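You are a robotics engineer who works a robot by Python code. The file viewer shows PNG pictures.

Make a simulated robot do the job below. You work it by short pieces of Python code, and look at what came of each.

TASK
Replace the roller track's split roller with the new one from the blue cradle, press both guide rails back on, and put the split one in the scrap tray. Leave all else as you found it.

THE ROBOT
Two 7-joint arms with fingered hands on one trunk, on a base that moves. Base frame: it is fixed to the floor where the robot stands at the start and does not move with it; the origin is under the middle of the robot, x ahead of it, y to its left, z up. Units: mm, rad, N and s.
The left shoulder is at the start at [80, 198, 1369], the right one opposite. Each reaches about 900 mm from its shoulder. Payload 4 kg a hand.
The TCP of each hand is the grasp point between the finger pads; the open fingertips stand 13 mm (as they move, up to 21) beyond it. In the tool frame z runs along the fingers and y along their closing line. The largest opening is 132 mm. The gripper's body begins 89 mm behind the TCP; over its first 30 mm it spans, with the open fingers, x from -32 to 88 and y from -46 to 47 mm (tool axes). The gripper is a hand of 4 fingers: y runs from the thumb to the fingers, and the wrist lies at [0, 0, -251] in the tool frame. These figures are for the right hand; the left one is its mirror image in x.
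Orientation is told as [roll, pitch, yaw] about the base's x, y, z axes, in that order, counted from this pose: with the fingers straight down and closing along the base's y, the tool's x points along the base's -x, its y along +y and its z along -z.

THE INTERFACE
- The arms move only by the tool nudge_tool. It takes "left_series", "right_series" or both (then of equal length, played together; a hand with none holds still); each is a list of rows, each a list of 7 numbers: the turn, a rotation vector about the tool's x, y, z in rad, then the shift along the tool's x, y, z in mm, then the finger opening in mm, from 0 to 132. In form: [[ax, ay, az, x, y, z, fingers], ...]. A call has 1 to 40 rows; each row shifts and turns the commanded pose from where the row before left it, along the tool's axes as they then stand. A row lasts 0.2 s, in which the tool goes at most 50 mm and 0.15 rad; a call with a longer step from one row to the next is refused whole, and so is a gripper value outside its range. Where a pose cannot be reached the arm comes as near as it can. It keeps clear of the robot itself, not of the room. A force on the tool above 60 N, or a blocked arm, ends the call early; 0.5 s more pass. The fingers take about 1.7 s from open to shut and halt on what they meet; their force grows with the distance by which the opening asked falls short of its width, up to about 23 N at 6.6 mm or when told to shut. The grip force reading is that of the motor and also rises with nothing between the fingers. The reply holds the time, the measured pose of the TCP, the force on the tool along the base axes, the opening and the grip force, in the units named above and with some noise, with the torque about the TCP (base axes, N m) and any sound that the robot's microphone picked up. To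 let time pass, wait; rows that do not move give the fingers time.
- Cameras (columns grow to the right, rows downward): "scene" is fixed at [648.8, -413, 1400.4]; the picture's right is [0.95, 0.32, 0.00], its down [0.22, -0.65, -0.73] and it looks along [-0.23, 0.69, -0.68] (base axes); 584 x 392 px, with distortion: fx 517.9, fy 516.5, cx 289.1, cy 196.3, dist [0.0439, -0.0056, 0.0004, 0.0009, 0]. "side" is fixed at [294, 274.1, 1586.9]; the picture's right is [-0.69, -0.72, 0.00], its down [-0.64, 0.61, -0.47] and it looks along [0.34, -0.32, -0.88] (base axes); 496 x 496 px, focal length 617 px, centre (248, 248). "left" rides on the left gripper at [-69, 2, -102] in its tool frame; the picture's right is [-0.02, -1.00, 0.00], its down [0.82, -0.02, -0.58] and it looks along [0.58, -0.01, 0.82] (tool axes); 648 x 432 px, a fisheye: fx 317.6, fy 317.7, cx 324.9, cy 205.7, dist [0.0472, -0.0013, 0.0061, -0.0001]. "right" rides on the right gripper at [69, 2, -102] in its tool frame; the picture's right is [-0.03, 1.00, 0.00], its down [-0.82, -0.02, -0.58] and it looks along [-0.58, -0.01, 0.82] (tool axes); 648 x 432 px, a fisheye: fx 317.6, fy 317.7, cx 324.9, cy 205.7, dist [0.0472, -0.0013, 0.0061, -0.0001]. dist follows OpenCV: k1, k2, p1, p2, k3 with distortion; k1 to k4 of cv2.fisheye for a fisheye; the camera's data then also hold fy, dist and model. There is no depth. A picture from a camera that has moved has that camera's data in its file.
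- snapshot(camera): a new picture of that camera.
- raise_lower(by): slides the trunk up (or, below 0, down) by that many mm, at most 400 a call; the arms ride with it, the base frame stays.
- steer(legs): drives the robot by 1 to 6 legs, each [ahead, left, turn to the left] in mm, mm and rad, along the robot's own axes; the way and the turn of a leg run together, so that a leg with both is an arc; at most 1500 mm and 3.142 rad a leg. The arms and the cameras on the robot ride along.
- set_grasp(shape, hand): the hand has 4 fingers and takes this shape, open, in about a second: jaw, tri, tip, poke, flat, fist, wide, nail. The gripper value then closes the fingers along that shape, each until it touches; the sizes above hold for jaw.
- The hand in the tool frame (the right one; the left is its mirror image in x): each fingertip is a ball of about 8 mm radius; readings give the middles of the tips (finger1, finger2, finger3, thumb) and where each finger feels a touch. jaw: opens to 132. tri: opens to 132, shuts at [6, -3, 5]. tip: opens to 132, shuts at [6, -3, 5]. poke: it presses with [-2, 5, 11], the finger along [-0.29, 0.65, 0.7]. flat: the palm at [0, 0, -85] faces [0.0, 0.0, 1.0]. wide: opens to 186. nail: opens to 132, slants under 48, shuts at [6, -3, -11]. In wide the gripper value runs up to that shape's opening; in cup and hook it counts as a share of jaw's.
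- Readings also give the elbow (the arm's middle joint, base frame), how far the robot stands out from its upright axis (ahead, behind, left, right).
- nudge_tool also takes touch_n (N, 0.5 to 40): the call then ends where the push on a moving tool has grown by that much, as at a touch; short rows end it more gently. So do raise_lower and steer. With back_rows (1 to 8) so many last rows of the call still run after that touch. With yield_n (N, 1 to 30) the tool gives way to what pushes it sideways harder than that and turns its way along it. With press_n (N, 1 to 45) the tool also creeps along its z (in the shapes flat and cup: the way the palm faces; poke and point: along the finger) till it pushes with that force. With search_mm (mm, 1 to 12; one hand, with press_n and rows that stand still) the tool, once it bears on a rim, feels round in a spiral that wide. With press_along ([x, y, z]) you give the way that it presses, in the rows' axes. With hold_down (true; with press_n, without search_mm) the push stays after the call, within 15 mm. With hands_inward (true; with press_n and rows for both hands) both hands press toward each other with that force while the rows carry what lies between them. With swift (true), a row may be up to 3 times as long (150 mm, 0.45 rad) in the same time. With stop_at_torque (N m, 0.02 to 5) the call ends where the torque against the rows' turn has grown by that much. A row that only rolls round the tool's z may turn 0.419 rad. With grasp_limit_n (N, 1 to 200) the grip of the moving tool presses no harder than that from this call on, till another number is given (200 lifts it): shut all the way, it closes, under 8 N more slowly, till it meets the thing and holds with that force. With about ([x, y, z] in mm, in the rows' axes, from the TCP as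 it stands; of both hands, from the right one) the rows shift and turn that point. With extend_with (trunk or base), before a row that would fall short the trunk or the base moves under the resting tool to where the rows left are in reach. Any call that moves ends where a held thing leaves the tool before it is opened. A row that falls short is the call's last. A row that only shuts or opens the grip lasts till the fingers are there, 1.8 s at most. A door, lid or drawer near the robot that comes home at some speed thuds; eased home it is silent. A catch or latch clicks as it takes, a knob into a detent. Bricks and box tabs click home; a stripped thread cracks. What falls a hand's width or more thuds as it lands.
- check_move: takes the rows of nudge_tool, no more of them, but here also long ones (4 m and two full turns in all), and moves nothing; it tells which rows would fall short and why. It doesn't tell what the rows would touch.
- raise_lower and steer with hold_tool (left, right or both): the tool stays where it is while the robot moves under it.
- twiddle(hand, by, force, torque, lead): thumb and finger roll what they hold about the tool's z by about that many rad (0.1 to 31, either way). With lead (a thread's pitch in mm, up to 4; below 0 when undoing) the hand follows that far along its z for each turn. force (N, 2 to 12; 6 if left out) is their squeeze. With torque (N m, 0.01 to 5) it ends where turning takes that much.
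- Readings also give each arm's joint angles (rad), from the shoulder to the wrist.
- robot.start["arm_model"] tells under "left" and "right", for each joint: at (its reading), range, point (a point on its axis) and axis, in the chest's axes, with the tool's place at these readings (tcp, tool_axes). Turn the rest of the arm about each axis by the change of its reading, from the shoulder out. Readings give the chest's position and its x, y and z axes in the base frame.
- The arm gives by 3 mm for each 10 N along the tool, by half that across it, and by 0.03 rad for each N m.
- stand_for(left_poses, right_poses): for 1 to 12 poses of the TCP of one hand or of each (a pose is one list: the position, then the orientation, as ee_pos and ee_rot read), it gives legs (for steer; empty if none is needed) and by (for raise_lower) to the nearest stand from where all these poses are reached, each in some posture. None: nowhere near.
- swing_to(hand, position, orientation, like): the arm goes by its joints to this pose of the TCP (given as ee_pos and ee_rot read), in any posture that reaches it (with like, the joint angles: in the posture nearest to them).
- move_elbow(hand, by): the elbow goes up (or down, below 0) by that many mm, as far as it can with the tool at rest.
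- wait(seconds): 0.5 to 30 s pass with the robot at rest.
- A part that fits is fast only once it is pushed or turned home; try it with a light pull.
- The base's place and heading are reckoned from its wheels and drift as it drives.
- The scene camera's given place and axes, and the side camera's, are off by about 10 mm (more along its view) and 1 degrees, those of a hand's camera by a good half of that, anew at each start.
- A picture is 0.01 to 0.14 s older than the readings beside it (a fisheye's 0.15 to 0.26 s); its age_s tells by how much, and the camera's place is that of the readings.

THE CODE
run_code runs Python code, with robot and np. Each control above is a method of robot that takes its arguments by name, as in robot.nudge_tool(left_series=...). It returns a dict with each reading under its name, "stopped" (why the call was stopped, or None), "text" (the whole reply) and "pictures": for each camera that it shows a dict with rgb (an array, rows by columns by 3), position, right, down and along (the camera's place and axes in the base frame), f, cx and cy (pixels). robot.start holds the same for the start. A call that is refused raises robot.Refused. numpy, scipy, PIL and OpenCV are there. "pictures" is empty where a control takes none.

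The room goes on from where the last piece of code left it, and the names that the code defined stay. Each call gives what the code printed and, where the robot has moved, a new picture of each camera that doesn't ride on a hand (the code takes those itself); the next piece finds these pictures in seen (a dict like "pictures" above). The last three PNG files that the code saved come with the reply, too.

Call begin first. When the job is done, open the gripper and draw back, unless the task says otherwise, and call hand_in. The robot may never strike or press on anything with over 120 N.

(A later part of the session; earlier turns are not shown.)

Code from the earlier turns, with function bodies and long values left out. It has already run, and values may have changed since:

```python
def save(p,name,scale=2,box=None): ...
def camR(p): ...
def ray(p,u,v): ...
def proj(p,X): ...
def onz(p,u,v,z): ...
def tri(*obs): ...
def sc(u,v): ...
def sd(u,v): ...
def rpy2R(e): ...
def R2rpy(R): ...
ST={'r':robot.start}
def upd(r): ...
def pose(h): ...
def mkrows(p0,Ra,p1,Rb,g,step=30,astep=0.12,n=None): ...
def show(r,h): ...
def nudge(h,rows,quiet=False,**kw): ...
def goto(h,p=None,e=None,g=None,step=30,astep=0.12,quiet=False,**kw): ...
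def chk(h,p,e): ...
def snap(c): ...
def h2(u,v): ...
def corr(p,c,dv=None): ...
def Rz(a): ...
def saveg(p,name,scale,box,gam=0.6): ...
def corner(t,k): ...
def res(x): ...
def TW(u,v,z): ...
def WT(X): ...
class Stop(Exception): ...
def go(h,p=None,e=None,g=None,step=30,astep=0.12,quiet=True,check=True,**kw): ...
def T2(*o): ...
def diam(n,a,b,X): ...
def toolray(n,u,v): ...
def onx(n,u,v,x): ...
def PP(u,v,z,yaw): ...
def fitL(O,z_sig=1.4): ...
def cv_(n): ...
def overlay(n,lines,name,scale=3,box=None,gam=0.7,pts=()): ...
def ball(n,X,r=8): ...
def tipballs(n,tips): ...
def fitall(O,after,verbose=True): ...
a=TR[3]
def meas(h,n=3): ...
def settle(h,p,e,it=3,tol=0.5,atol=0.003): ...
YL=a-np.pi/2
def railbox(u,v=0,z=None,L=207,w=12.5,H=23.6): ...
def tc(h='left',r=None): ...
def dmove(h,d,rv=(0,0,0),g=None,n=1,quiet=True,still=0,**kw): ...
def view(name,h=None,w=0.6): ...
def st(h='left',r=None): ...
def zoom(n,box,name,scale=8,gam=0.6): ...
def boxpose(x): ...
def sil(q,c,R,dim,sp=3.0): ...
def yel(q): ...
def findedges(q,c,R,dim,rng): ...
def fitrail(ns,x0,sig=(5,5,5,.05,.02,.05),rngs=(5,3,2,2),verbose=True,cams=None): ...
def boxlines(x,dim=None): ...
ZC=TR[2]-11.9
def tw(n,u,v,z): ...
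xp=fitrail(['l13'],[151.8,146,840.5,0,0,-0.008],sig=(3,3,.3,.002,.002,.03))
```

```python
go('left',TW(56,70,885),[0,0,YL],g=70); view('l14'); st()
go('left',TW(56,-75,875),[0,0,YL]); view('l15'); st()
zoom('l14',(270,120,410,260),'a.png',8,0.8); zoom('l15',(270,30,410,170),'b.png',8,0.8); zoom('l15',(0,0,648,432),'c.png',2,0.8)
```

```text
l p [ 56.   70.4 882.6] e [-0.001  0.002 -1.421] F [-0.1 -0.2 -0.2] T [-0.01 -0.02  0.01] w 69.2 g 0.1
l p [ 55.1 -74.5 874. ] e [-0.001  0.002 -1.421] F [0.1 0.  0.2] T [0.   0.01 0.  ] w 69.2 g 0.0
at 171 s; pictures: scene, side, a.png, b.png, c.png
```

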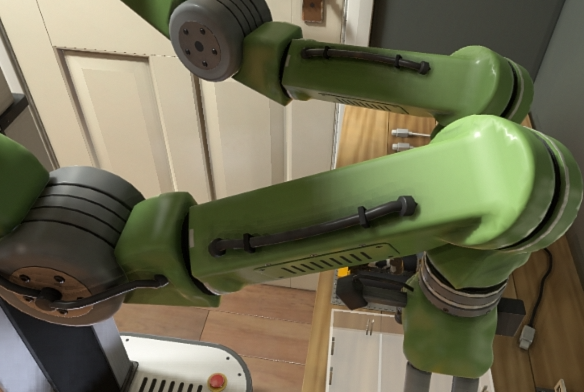

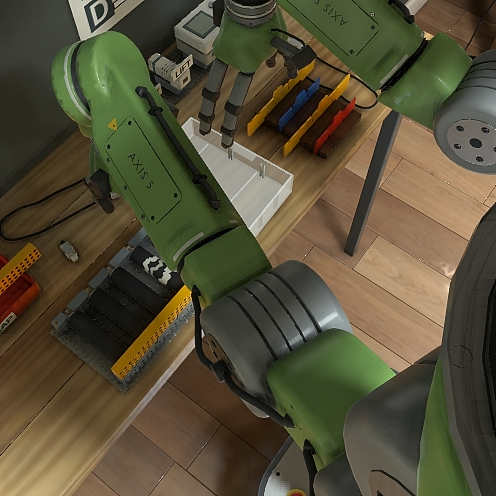

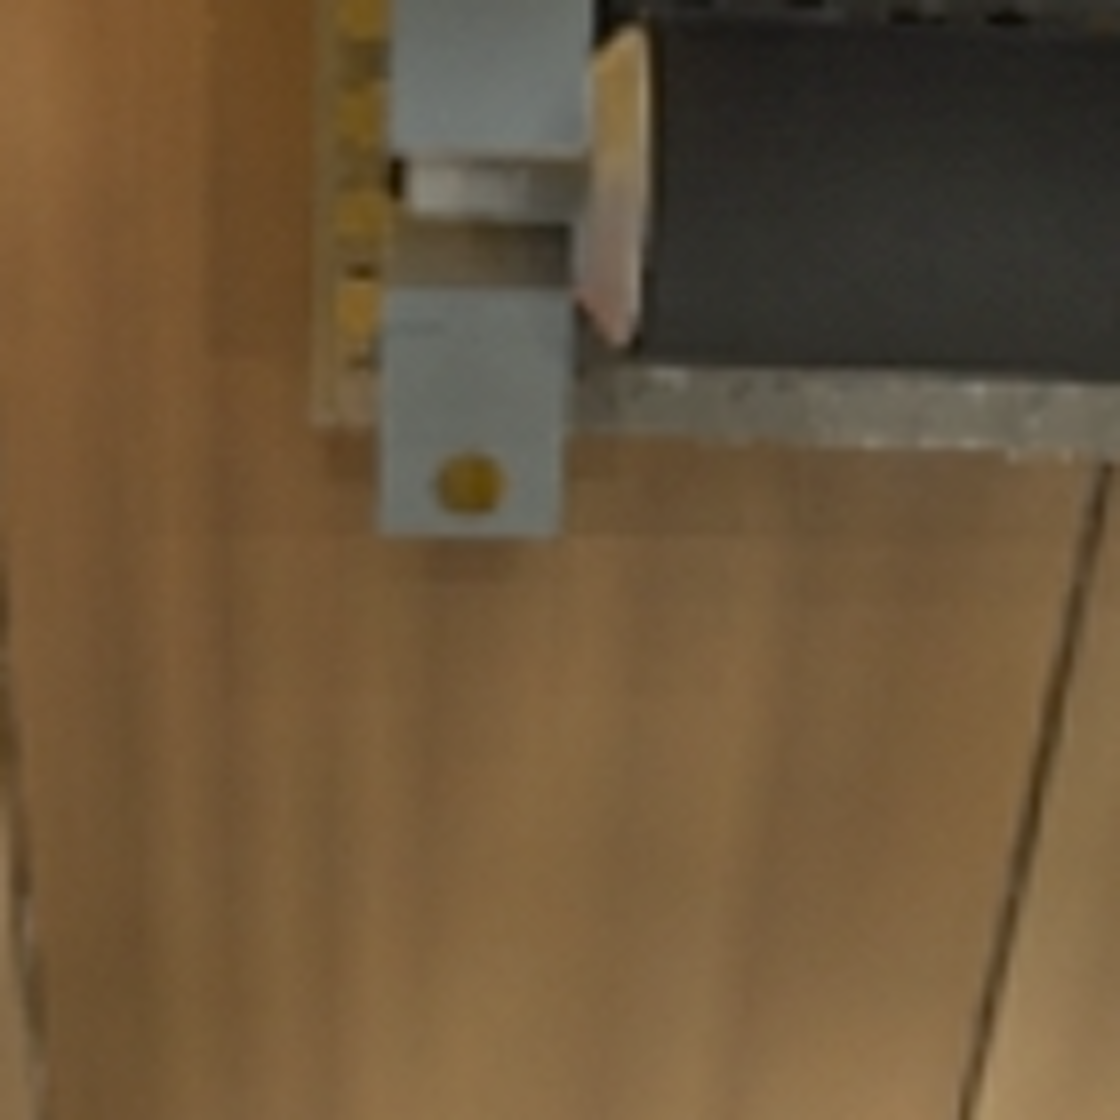

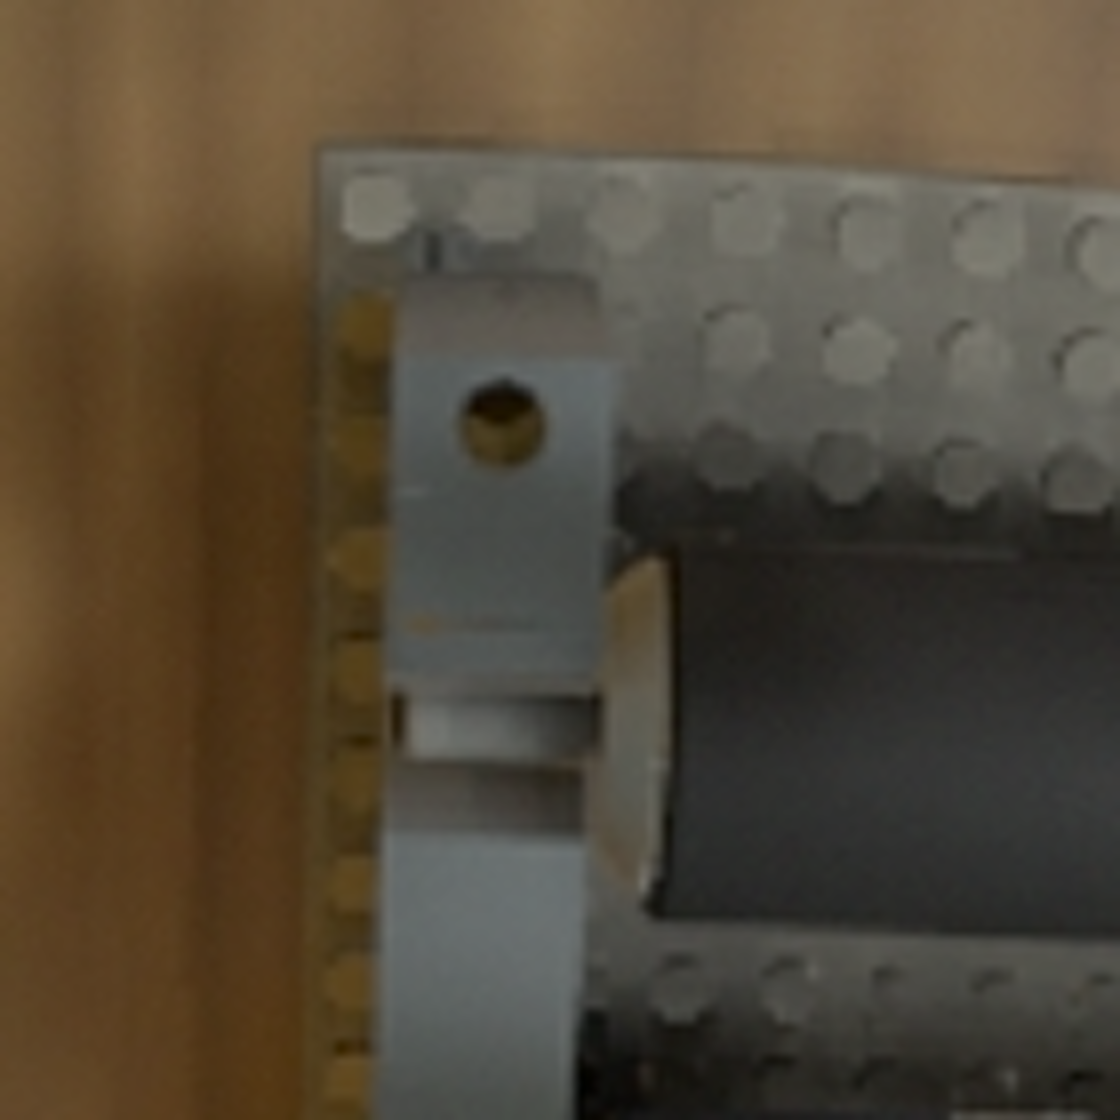

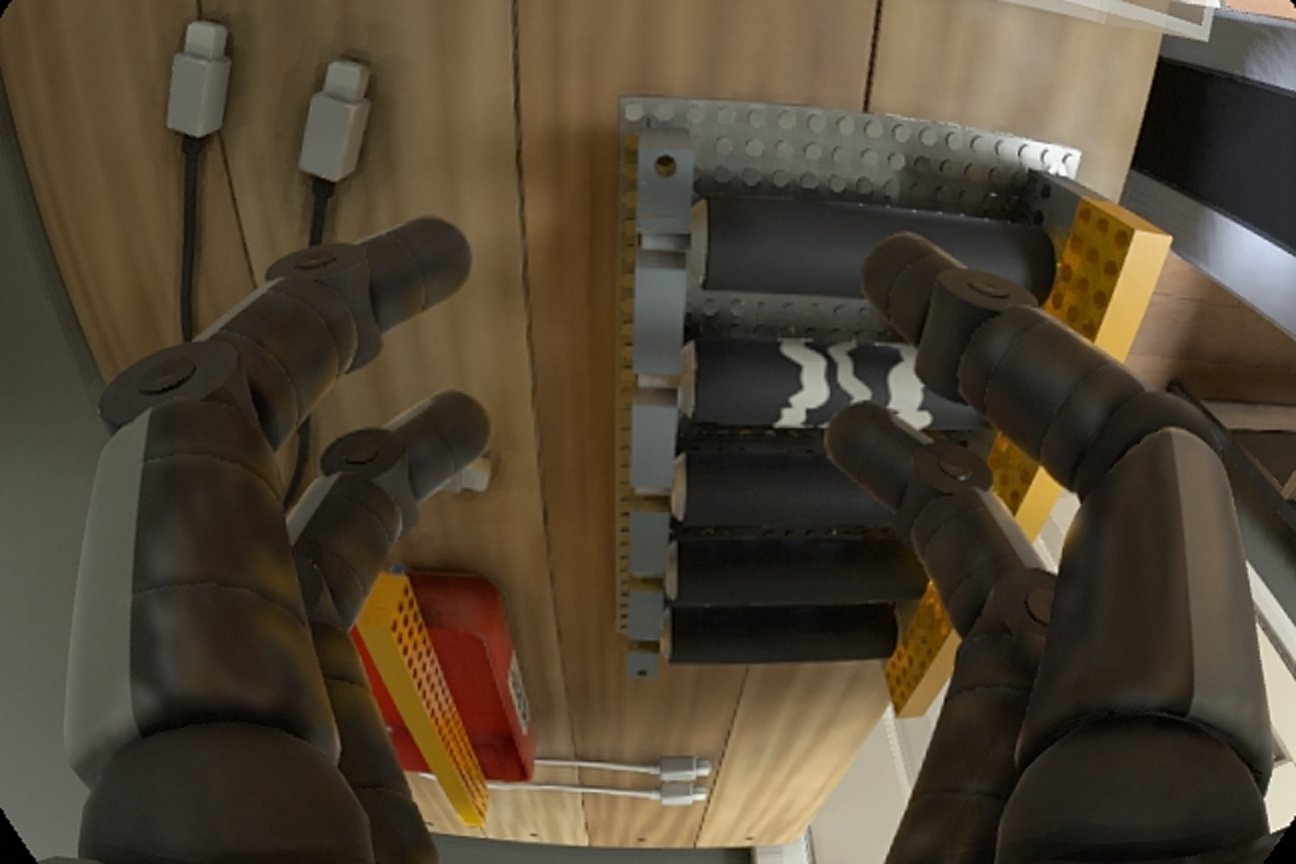

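```python
def zp(box,s,u,v): return box[0]+(u+.5)/s-.5,box[1]+(v+.5)/s-.5
def twp(n,uv,z): return WT(onz(cv_(n),*uv,z)).round(2)
ZW=830.5
b=(270,120); print('p hole',twp('l14',zp(b,8,470,484),ZW),'end',twp('l14',zp(b,8,378,537),ZW),twp('l14',zp(b,8,562,539),ZW))
b=(270,30); print('m hole',twp('l15',zp(b,8,503,424),ZW),'end',twp('l15',zp(b,8,396,356),ZW),twp('l15',zp(b,8,617,363),ZW), 'dia',twp('l15',zp(b,8,460,424),ZW),twp('l15',zp(b,8,546,424),ZW))
print('p hole from l15',tw('l15',642,672,ZW))
print(WT(tri((cv_('l14'),*zp((270,120),8,470,484)),(cv_('l15'),*h2(642,672)),(cv_('l12'),*h2(1130,147)),(cv_('l13'),*h2(1038,108)))[0]))
go('left',TW(0,-30,890),[0,0,YL],g=36)
go('left',TW(-56,0,880),[0,0,YL]); view('l16'); st()
xn=fitrail(['l16'],[-56,0,ZC,0,0,0],sig=(3,3,.3,.002,.002,.03))
overlay('l16',boxlines(xn),'a.png',2)
```

```text
p hole [ 54.85  99.51 830.5 ] end [ 61.05 103.97 830.5 ] [ 48.31 103.72 830.5 ]
m hole [  55.29 -101.53  830.5 ] end [  61.27 -105.18  830.5 ] [  49.22 -105.27  830.5 ] dia [  57.65 -101.45  830.5 ] [  52.92 -101.63  830.5 ]
p hole from l15 [ 55.4  95.1 830.5]
[ 54.966  98.991 829.2  ]
l p [-57.2   0.5 879.3] e [ 0.002 -0.008 -1.421] F [ 0.2 -0.1  0. ] T [ 0.    0.01 -0.02] w 35.7 g 0.2
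['l16'] x [-55.05  -0.83 840.77] [-0. -0.  0.] sg [0.04 0.84 0.61] [0.002 0.002 0.001] n [92] med 0.37
at 174 s; pictures: scene, side, a.png
```

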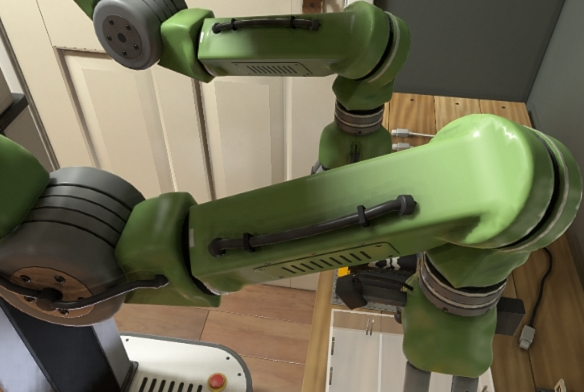

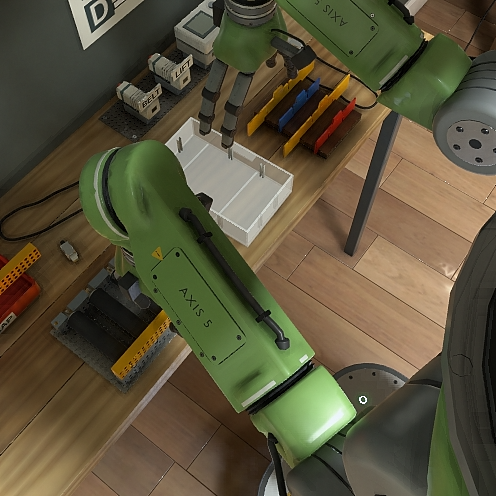

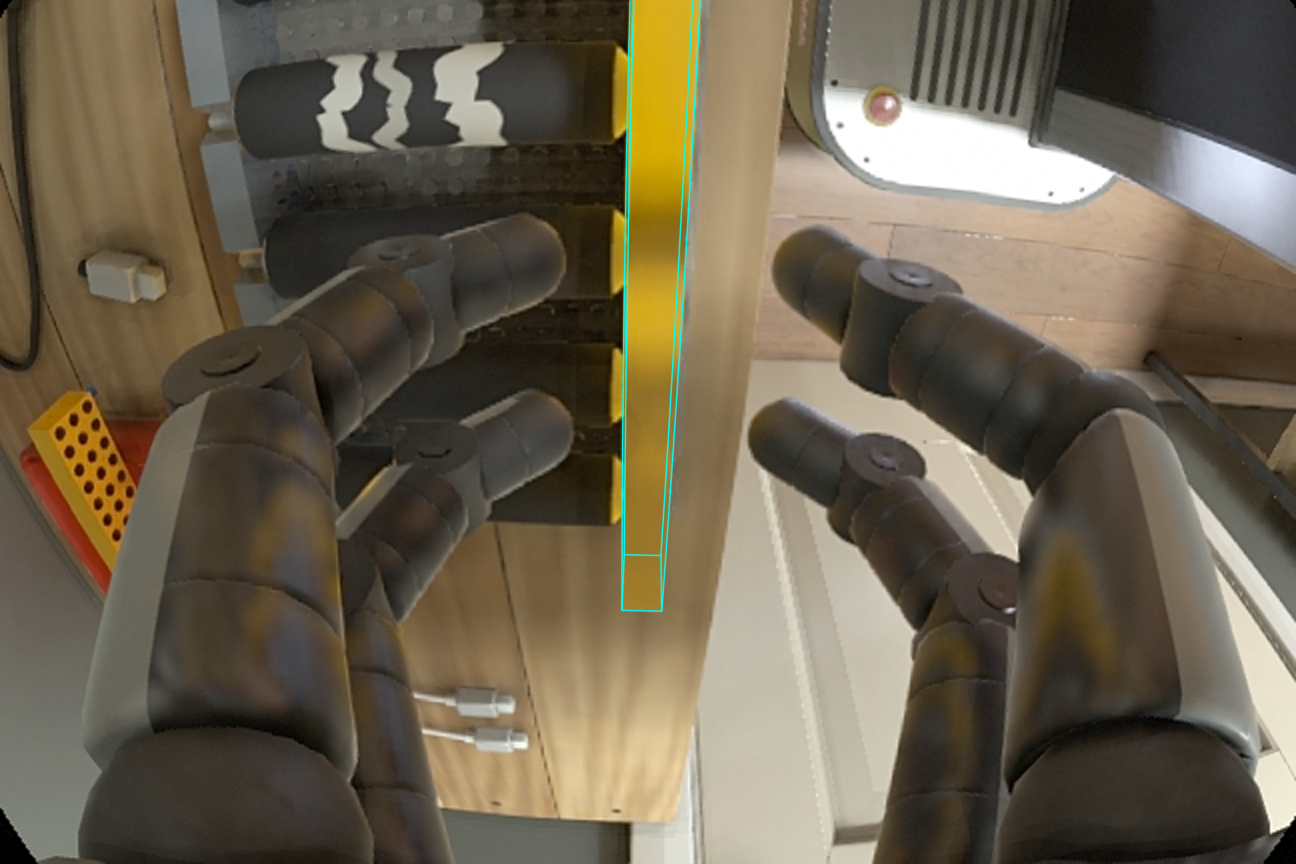

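```python
go('left',TW(-55.3,-0.5,870),[0,0,YL]); view('l17'); st()
go('left',TW(-55.3,-0.5,847),[0,0,YL],step=5,touch_n=5); st()
nudge('left',[[0,0,0,0,0,0,18]],quiet=True); st()
nudge('left',[[0,0,0,0,0,0,0]]*3,quiet=True)
view('l18'); st()
GRN=pose('left')
for i in range(8):
    r=dmove('left',(0,0,1.0),still=3); st()
    if r['stopped']: break
view('l19'); st()
zoom('l18',(200,0,450,400),'a.png',3,0.8); zoom('l19',(200,0,450,400),'b.png',3,0.8)
```

```text
l p [-56.6   0.4 869. ] e [ 0.     0.001 -1.422] F [-0.1 -0.1 -0. ] T [-0.   -0.01 -0.01] w 35.7 g 0.1
l p [-53.9  -0.5 848. ] e [ 0.     0.001 -1.422] F [-0.  -0.7 -0.3] T [-0.01  0.02  0.01] w 35.7 g 0.0
l p [-54.1  -0.6 848.3] e [ 0.     0.001 -1.422] F [-0.1  0.2 -0.1] T [ 0.03  0.01 -0.01] w 17.4 g 0.1
l p [-55.3  -1.5 846.4] e [-0.002  0.001 -1.424] F [-2.8 -0.5  0.2] T [0.01 0.01 0.  ] w 8.1 g 23.1 left_touch: [[-18.0, 5.2, 4.9], [18.6, 5.9, 3.9], [17.9, -6.2, 4.2], [-18.2, -6.5, 4.5]]
l p [-55.3  -1.5 846.5] e [-0.002  0.001 -1.424] F [-2.6 -0.1 -1.6] T [ 0.01  0.02 -0.02] w 8.1 g 22.8 left_touch: [[-18.2, 5.9, 5.6], [17.7, 5.2, 3.5], [17.8, -7.3, 5.2], [-17.4, -6.2, 4.0]]
l p [-55.3  -1.5 846.6] e [-0.002  0.001 -1.424] F [-2.3 -0.7 -4.2] T [0.01 0.01 0.01] w 8.1 g 23.4 left_touch: [[-18.5, 6.2, 5.2], [17.7, 6.5, 3.7], [18.1, -7.0, 5.7], [-17.8, -7.0, 5.0]]
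l p [-54.4  -0.5 850. ] e [-0.002  0.001 -1.424] F [-3.4 -0.1 -0.9] T [ 0.01  0.11 -0.01] w 8.2 g 23.4 left_touch: [[-17.4, 6.1, 5.3], [18.3, 6.4, 4.4], [18.5, -7.7, 5.1], [-18.1, -7.3, 4.7]] heard: pop
l p [-53.5  -0.3 852.5] e [-0.006  0.002 -1.422] F [-3.8  0.2 -1.3] T [ 0.    0.09 -0.04] w 8.2 g 23.5 left_touch: [[-17.6, 5.6, 5.2], [18.0, 5.9, 4.4], [18.0, -6.8, 4.7], [-18.0, -6.5, 5.7]]
l p [-53.2  -1.  853.2] e [ 0.001  0.001 -1.42 ] F [-0.2 -0.2  0.2] T [-0.02 -0.04 -0.03] w 8.1 g 22.6 left_touch: [[-18.1, 5.0, 5.1], [18.5, 6.1, 4.2], [17.5, -7.2, 4.9], [-17.8, -7.0, 5.2]]
l p [-52.8  -0.6 853.7] e [-0.001  0.001 -1.42 ] F [ 0.2 -0.2 -0.1] T [0.02 0.02 0.  ] w 8.1 g 22.6 left_touch: [[-18.0, 6.0, 5.1], [17.7, 6.5, 3.2], [16.9, -7.5, 4.3], [-17.9, -7.4, 5.1]]
l p [-52.8  -1.  854.1] e [-0.001  0.001 -1.42 ] F [ 0.1 -0.1 -0.1] T [ 0.01 -0.   -0.03] w 8.1 g 22.4 left_touch: [[-18.0, 6.0, 4.6], [17.5, 6.5, 3.4], [18.2, -7.6, 4.7], [-17.9, -7.5, 5.8]]
l p [-53.7  -0.5 854.6] e [-0.001  0.001 -1.42 ] F [-0.2 -0.2 -0. ] T [ 0.04 -0.02  0.  ] w 8.1 g 22.8 left_touch: [[-17.7, 5.9, 4.6], [17.7, 5.6, 3.8], [17.9, -7.0, 4.9], [-18.0, -7.1, 4.3]]
l p [-53.7  -0.5 854.6] e [-0.001  0.001 -1.42 ] F [ 0.   0.3 -0.2] T [ 0.    0.01 -0.02] w 8.1 g 22.8 left_touch: [[-17.9, 6.2, 4.4], [17.9, 6.3, 3.2], [17.3, -6.9, 5.2], [-17.3, -6.6, 5.2]]
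at 187 s; pictures: scene, side, a.png, b.png
```

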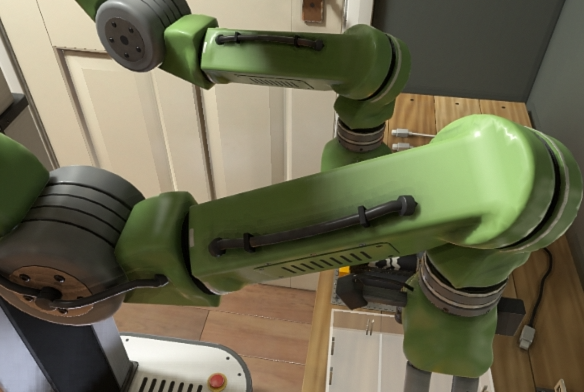

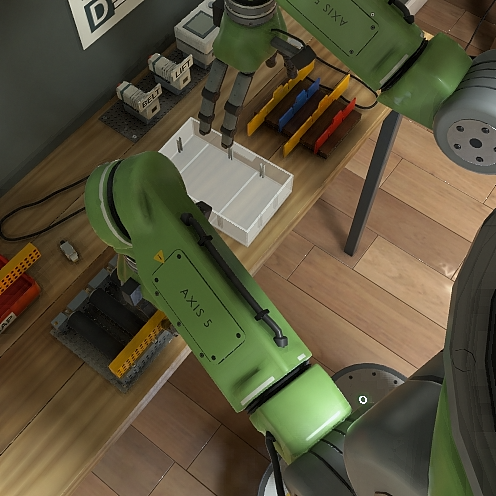

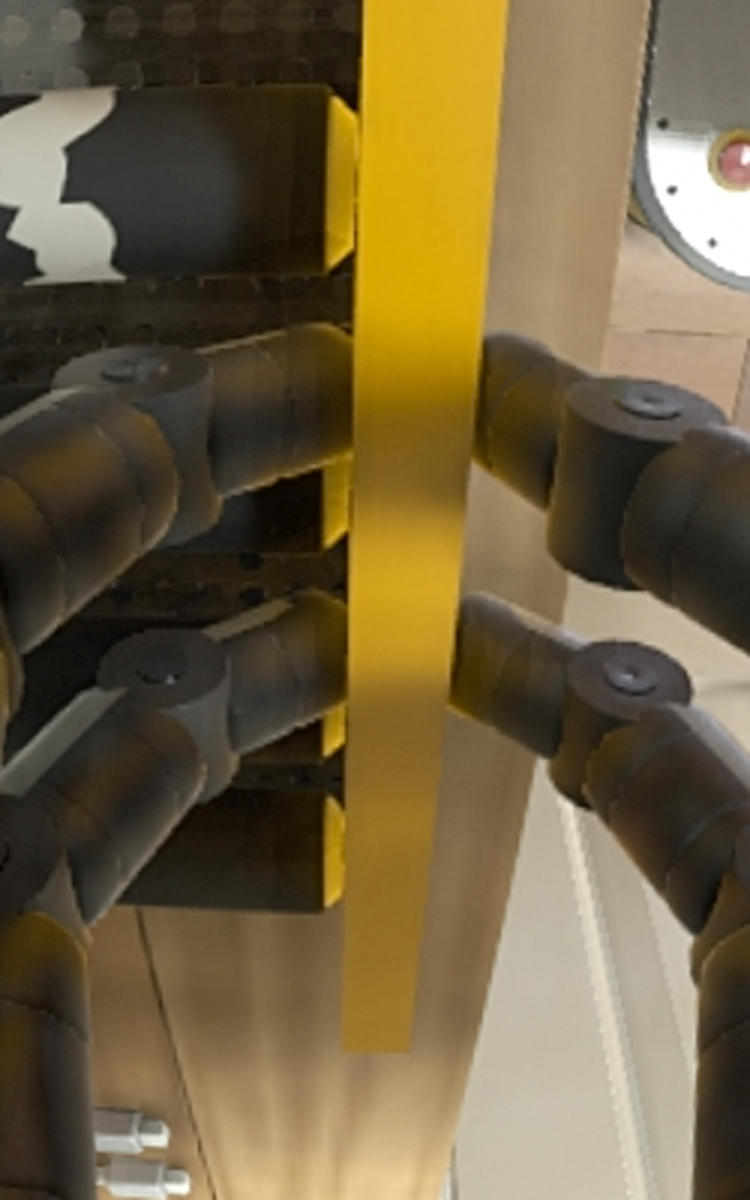

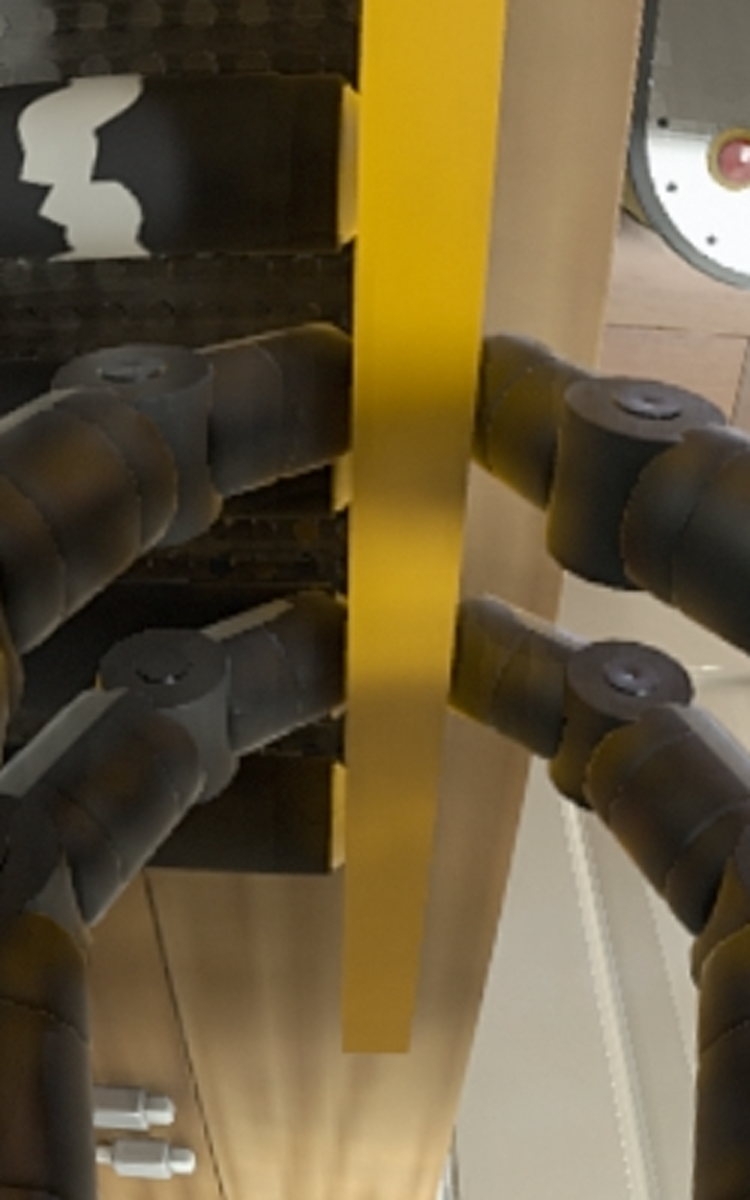

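```python
dmove('left',(0,0,50),n=6); st()
go('left',TW(-30,310,920),[0,0,YL]); st()
go('right',TW(0,-40,900),[0,0,a]); view('r5'); st('right')
zoom('r5',(0,0,648,432),'a.png',2,0.7)
go('right',TW(-45,-40,885),[0,0,a]); view('r6'); st('right')
zoom('r6',(0,0,648,432),'b.png',2,0.7)
```

```text
l p [-54.4  -0.9 904.9] e [-0.001  0.001 -1.42 ] F [0.3 0.2 0.3] T [0.   0.   0.01] w 8.2 g 23.3 left_touch: [[-17.5, 6.4, 4.8], [18.6, 5.9, 3.7], [17.2, -6.5, 5.0], [-18.4, -7.1, 4.8]]
l p [-29.9 311.  921. ] e [-0.001  0.001 -1.42 ] F [-1.1 -0.6  0.5] T [ 0.03  0.02 -0.01] w 8.2 g 23.1 left_touch: [[-18.6, 5.7, 5.4], [18.5, 6.4, 4.0], [17.5, -6.9, 4.4], [-17.5, -7.0, 4.8]]
r p [  1.1 -42.5 901.6] e [0.002 0.002 0.154] F [-0.2  0.1  0.1] T [0.   0.   0.01] w 131.1 g 0.1 left_touch: [[-18.5, 5.7, 3.4], [17.8, 5.6, 3.5], [18.2, -6.9, 5.4], [-17.9, -7.2, 5.0]]
r p [-44.1 -39.5 885.6] e [0.    0.001 0.147] F [ 0.   0.2 -0.1] T [ 0.01 -0.01 -0.03] w 131.1 g 0.0 left_touch: [[-17.9, 5.5, 4.0], [18.7, 6.2, 4.3], [18.2, -7.2, 4.9], [-17.7, -7.2, 5.0]]
at 197 s; pictures: scene, side, a.png, b.png
```

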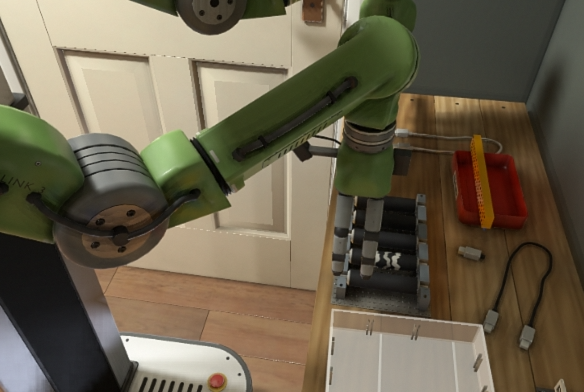

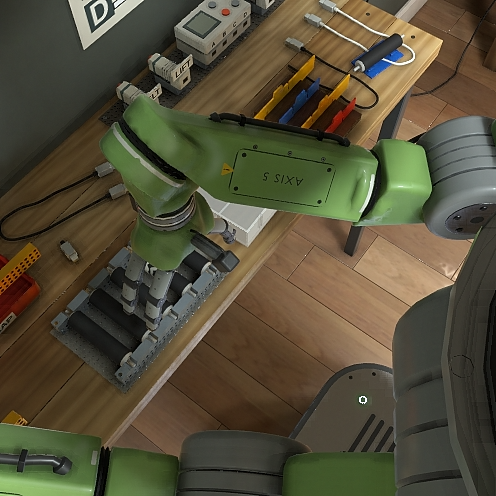

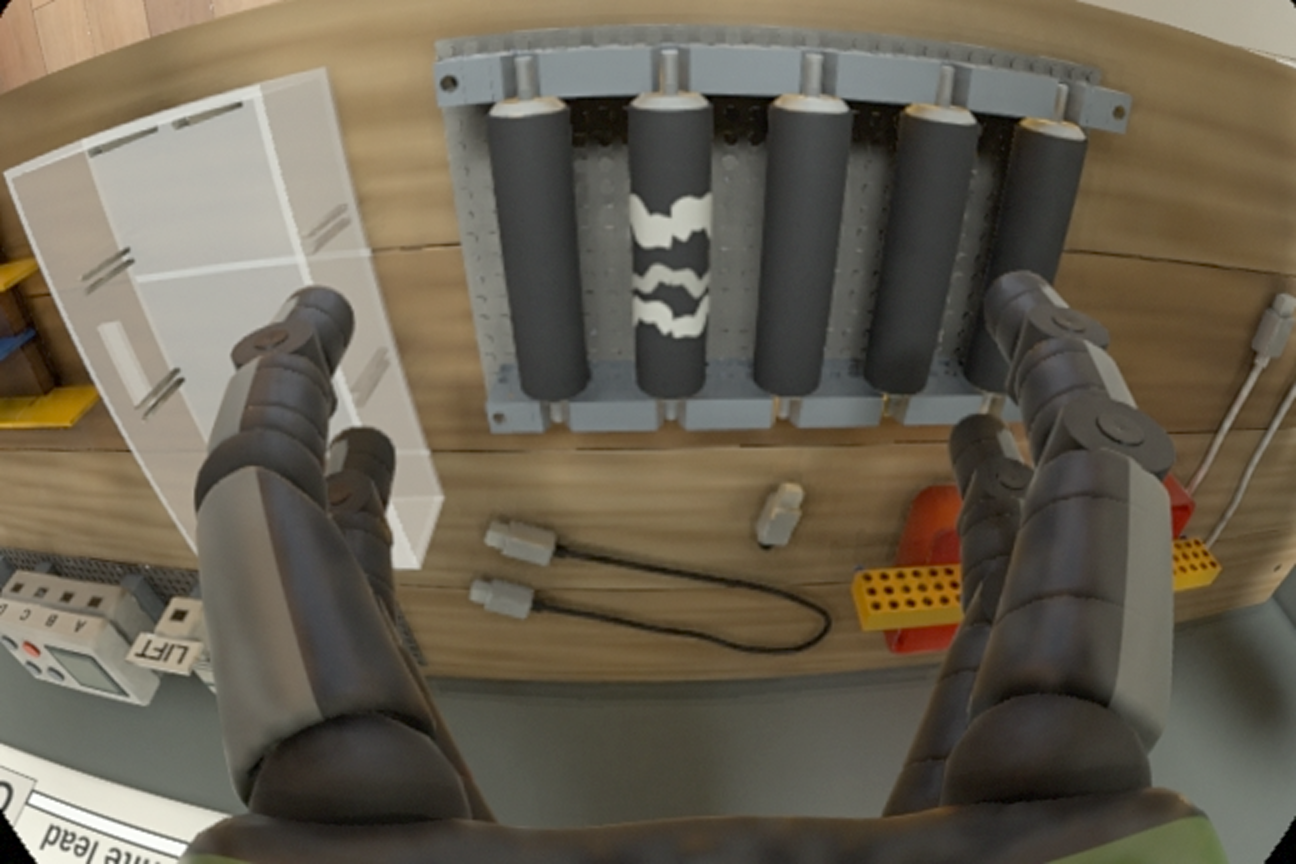

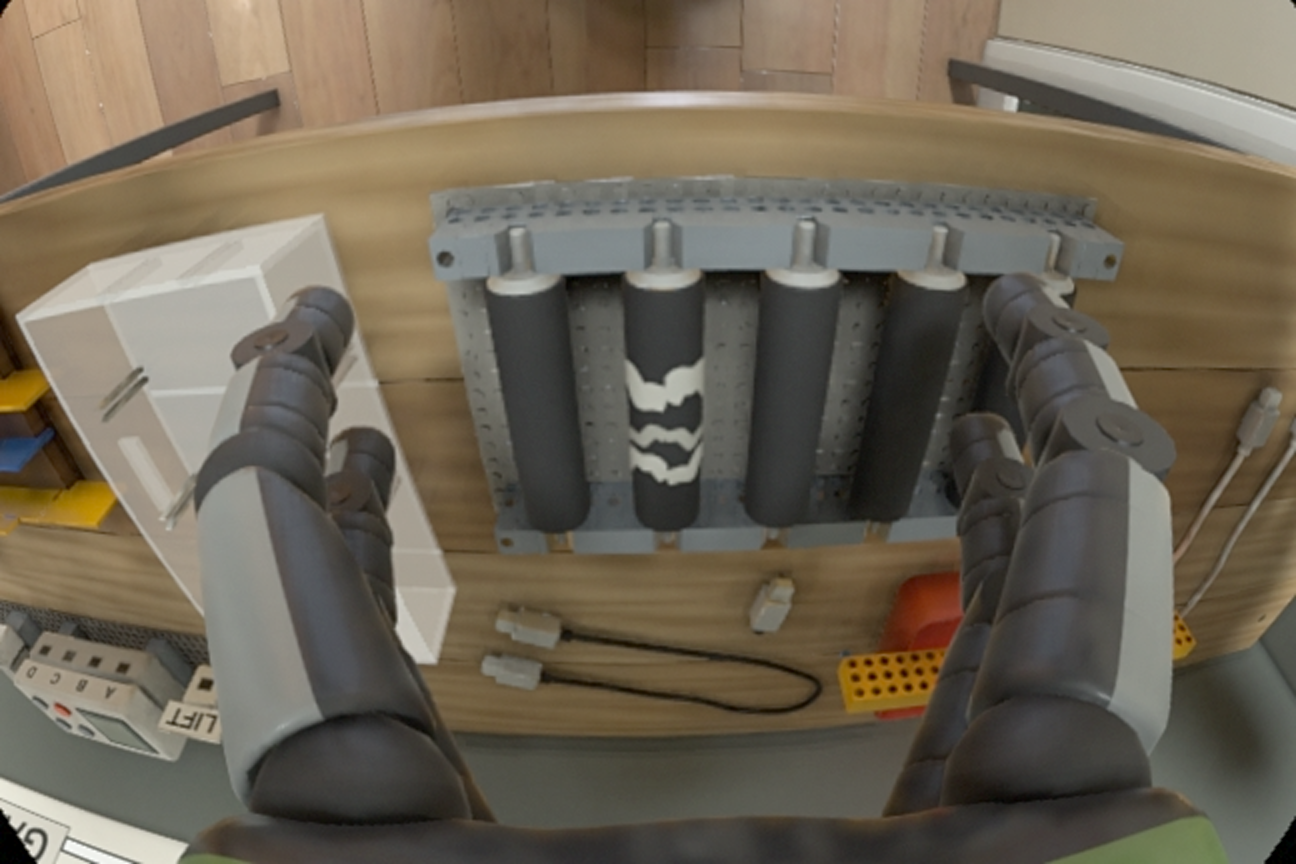

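```python
def T3(*o):
    X,e=tri(*[(cv_(n),*h2(u,v)) for n,u,v in o]); return WT(X).round(2),e
print('axle end',T3(('r5',669,50),('r6',661,221),('r2',668,146)))
print('axle end3',T3(('r5',815,55),('r6',805,221),('r2',816,158)))
print('holes',T3(('r5',449,82),('r6',445,259)),T3(('r5',1120,112),('r6',1110,262)),T3(('r5',498,418),('r6',505,542)))
print(tw('r5',669,50,824),tw('r5',671,412,824),tw('r6',661,221,824),tw('r6',667,538,824))
go('right',TW(0,-42.5,875),[0,0,a],g=26)
go('right',TW(0,-42.5,858),[0,0,a]); view('r7'); st('right'); print(ST['r']['right_fingertips'])
zoom('r7',(170,0,500,330),'a.png',4,0.7)
```

```text
axle end (array([-61.74, -43.42, 825.2 ]), [0.3, 0.2, 0.5])
axle end3 (array([-61.51,  -3.61, 825.2 ]), [0.2, 0.5, 0.4])
holes (array([ -56.96, -102.29,  833.9 ]), [0.3, 0.3]) (array([-57.37,  93.05, 835.1 ]), [0.4, 0.4]) (array([  56.61, -104.32,  829.1 ]), [0.2, 0.2])
[-61.6 -43.6 824. ] [ 58.9 -43.3 824. ] [-61.4 -43.6 824. ] [ 60.7 -43.2 824. ]
r p [  1.  -42.3 859.3] e [-0.002  0.     0.147] F [-0.3 -0.2 -0.3] T [-0.02 -0.01  0.01] w 25.6 g 0.1 left_touch: [[-18.4, 5.9, 3.9], [17.5, 6.4, 3.7], [18.1, -7.0, 4.4], [-17.5, -6.2, 5.1]]
[[18.3, 20.7, 5.4], [-17.5, 21.1, 5.9], [-18.2, -21.2, 5.8], [17.8, -21.7, 4.9]]
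at 200 s; pictures: scene, side, a.png
```

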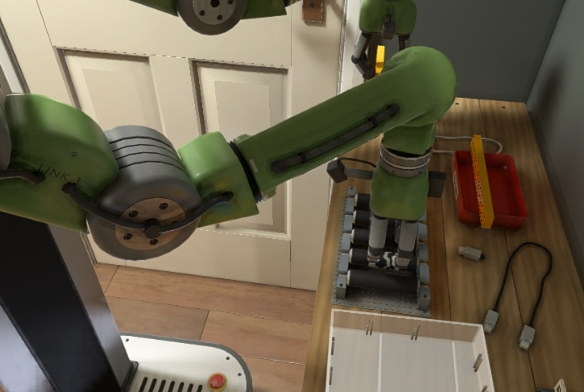

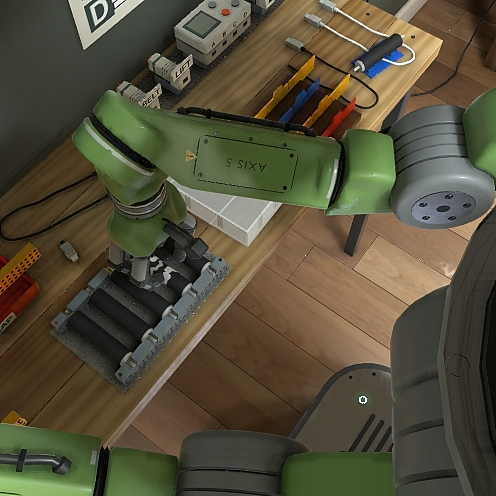

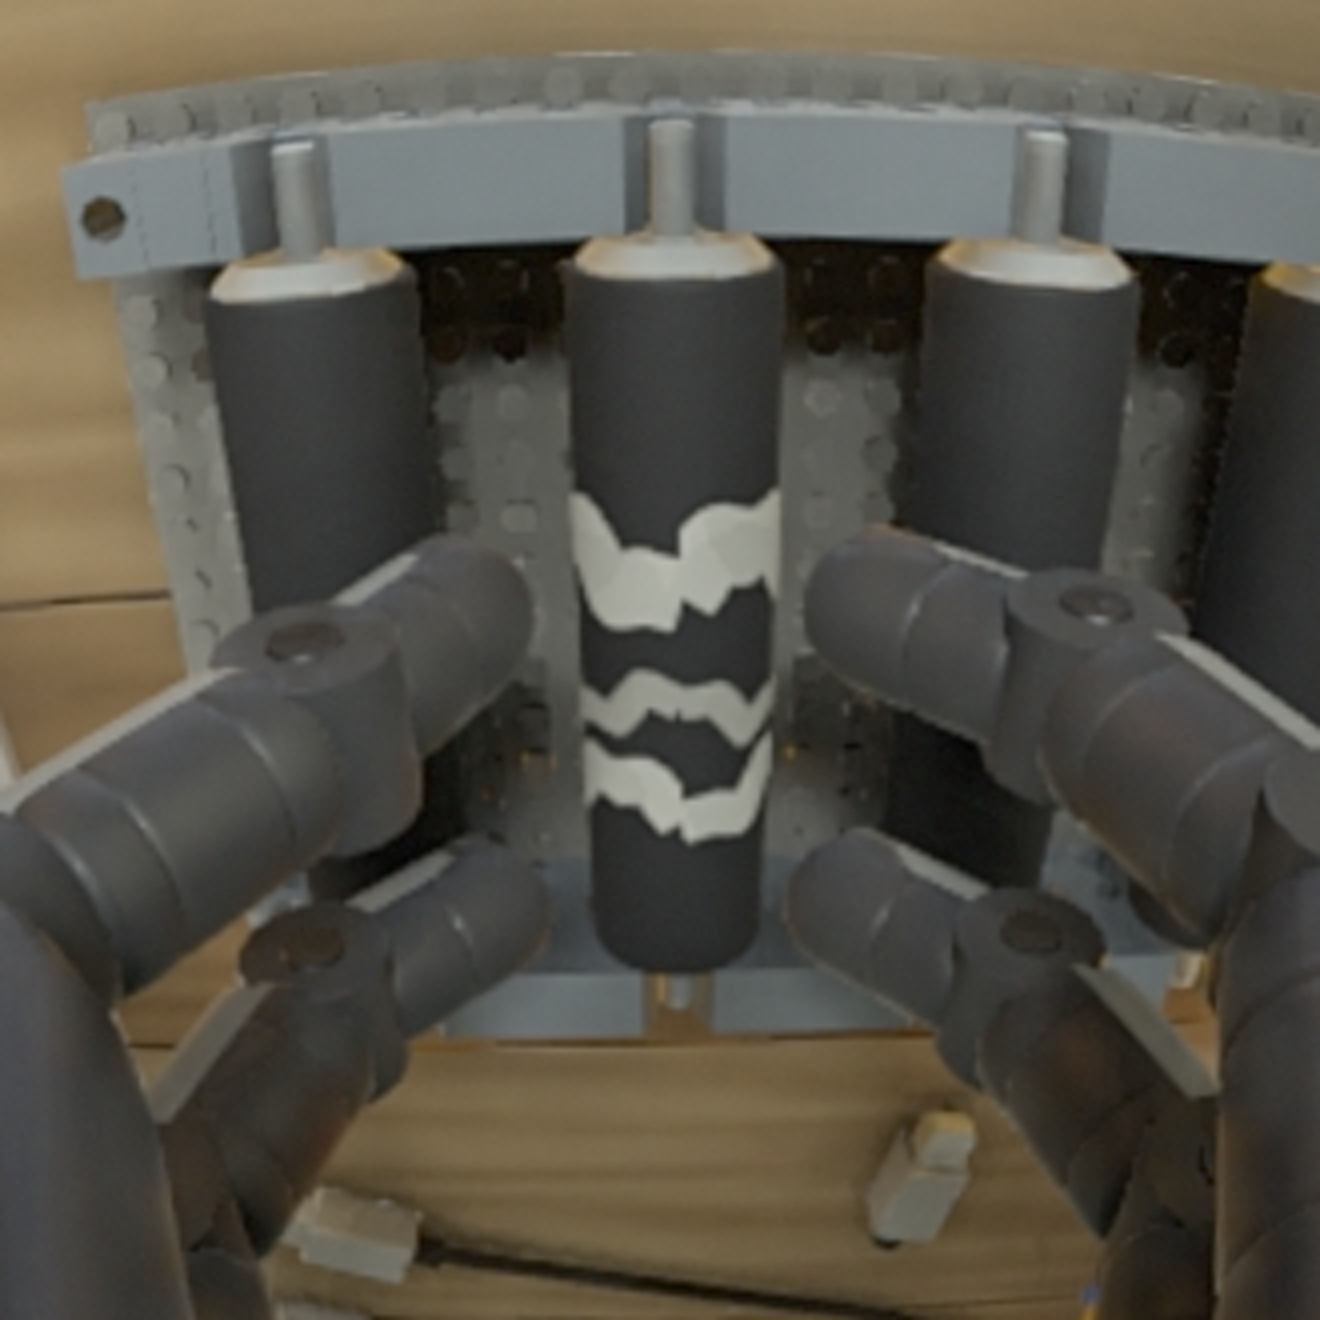

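```python
def onzt(n,uv,z):
    o,d=toolray(n,*uv);return (o+d*(z-o[2])/d[2]).round(2)
b=(170,0)
for nm,u,v,z in [('Ln',533,605,5.4),('Rn',805,595,5.4),('Lf',553,905,5.4),('Rf',786,900,5.4),('rolL',575,600,35),('rolR',778,600,35),('rolL',589,880,35),('rolR',763,880,35),('rolL',567,330,35),('rolR',784,330,35),('axle',672,122,35)]:
    print(nm,onzt('r7',zp(b,4,u,v),z))
```

```text
Ln [ 20.47 -15.37   5.4 ]
Rn [21.03 10.65  5.4 ]
Lf [-16.24 -15.3    5.4 ]
Rf [-16.24  10.73   5.4 ]
rolL [  6.94 -12.61  35.  ]
rolR [ 6.48 12.   35.  ]
rolL [-35.8  -12.39  35.  ]
rolR [-36.45  11.92  35.  ]
rolL [ 40.04 -12.28  35.  ]
rolR [39.74 11.54 35.  ]
axle [62.54 -0.63 35.  ]
at 200 s; pictures: none, as the robot has not moved
```

```python
def st(h='left',r=None):
    r=r or ST['r']; F=r.get(h+'_mean force',r[h+'_wrist_force']); o='right' if h=='left' else 'left'
    ex=[l for l in r['text'].split('\n') if not any(l.startswith(k+':') for k in ST['keys']) and 'joints allow' not in l and 'stops so far' not in l and 'mean force' not in l and not l.startswith(o+'_')]
    print(h[0],'p',WT(r[h+'_ee_pos']).round(1),'e',np.array(r[h+'_ee_rot']),'F',(Rz(a).T@np.array(F)).round(1),'T',(Rz(a).T@np.array(r[h+'_ft_torque'])).round(2),'w',r[h+'_grip_width'],'g',r[h+'_grip_force'],*ex)
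dmove('right',(-0.7,1.8,-12),n=4); view('r8'); st('right')
zoom('r8',(170,0,500,330),'a.png',3,0.7)
dmove('right',(0,0,-16),n=16,touch_n=2); st('right')
view('r9'); st('right')
zoom('r9',(170,0,500,330),'b.png',4,0.7)
```

```text
r p [ -1.4 -39.1 846.3] e [-0.002  0.     0.148] F [-0.  -0.1  0.2] T [-0.01  0.    0.01] w 25.6 g 0.0
r p [ -1.2 -39.4 838.3] e [-0.002  0.     0.148] F [-0.4 -0.9  0.8] T [-0.02  0.01 -0.04] w 25.6 g 0.1 right_touch: [[18.6, 32.0, 5.3], [-18.1, 32.0, 4.9], -, -] stopped in row 10 (right hand): the force on the tool changed by as much as was asked; the commanded pose now lies on the row's line, as far along as the tool got
r p [ -1.2 -39.5 838.3] e [0.    0.    0.148] F [-0.2 -0.9  1. ] T [0.04 0.01 0.02] w 25.7 g 0.1 right_touch: [[18.1, 31.6, 5.2], [-17.6, 31.8, 4.4], -, -]
at 205 s; pictures: scene, side, a.png, b.png
```

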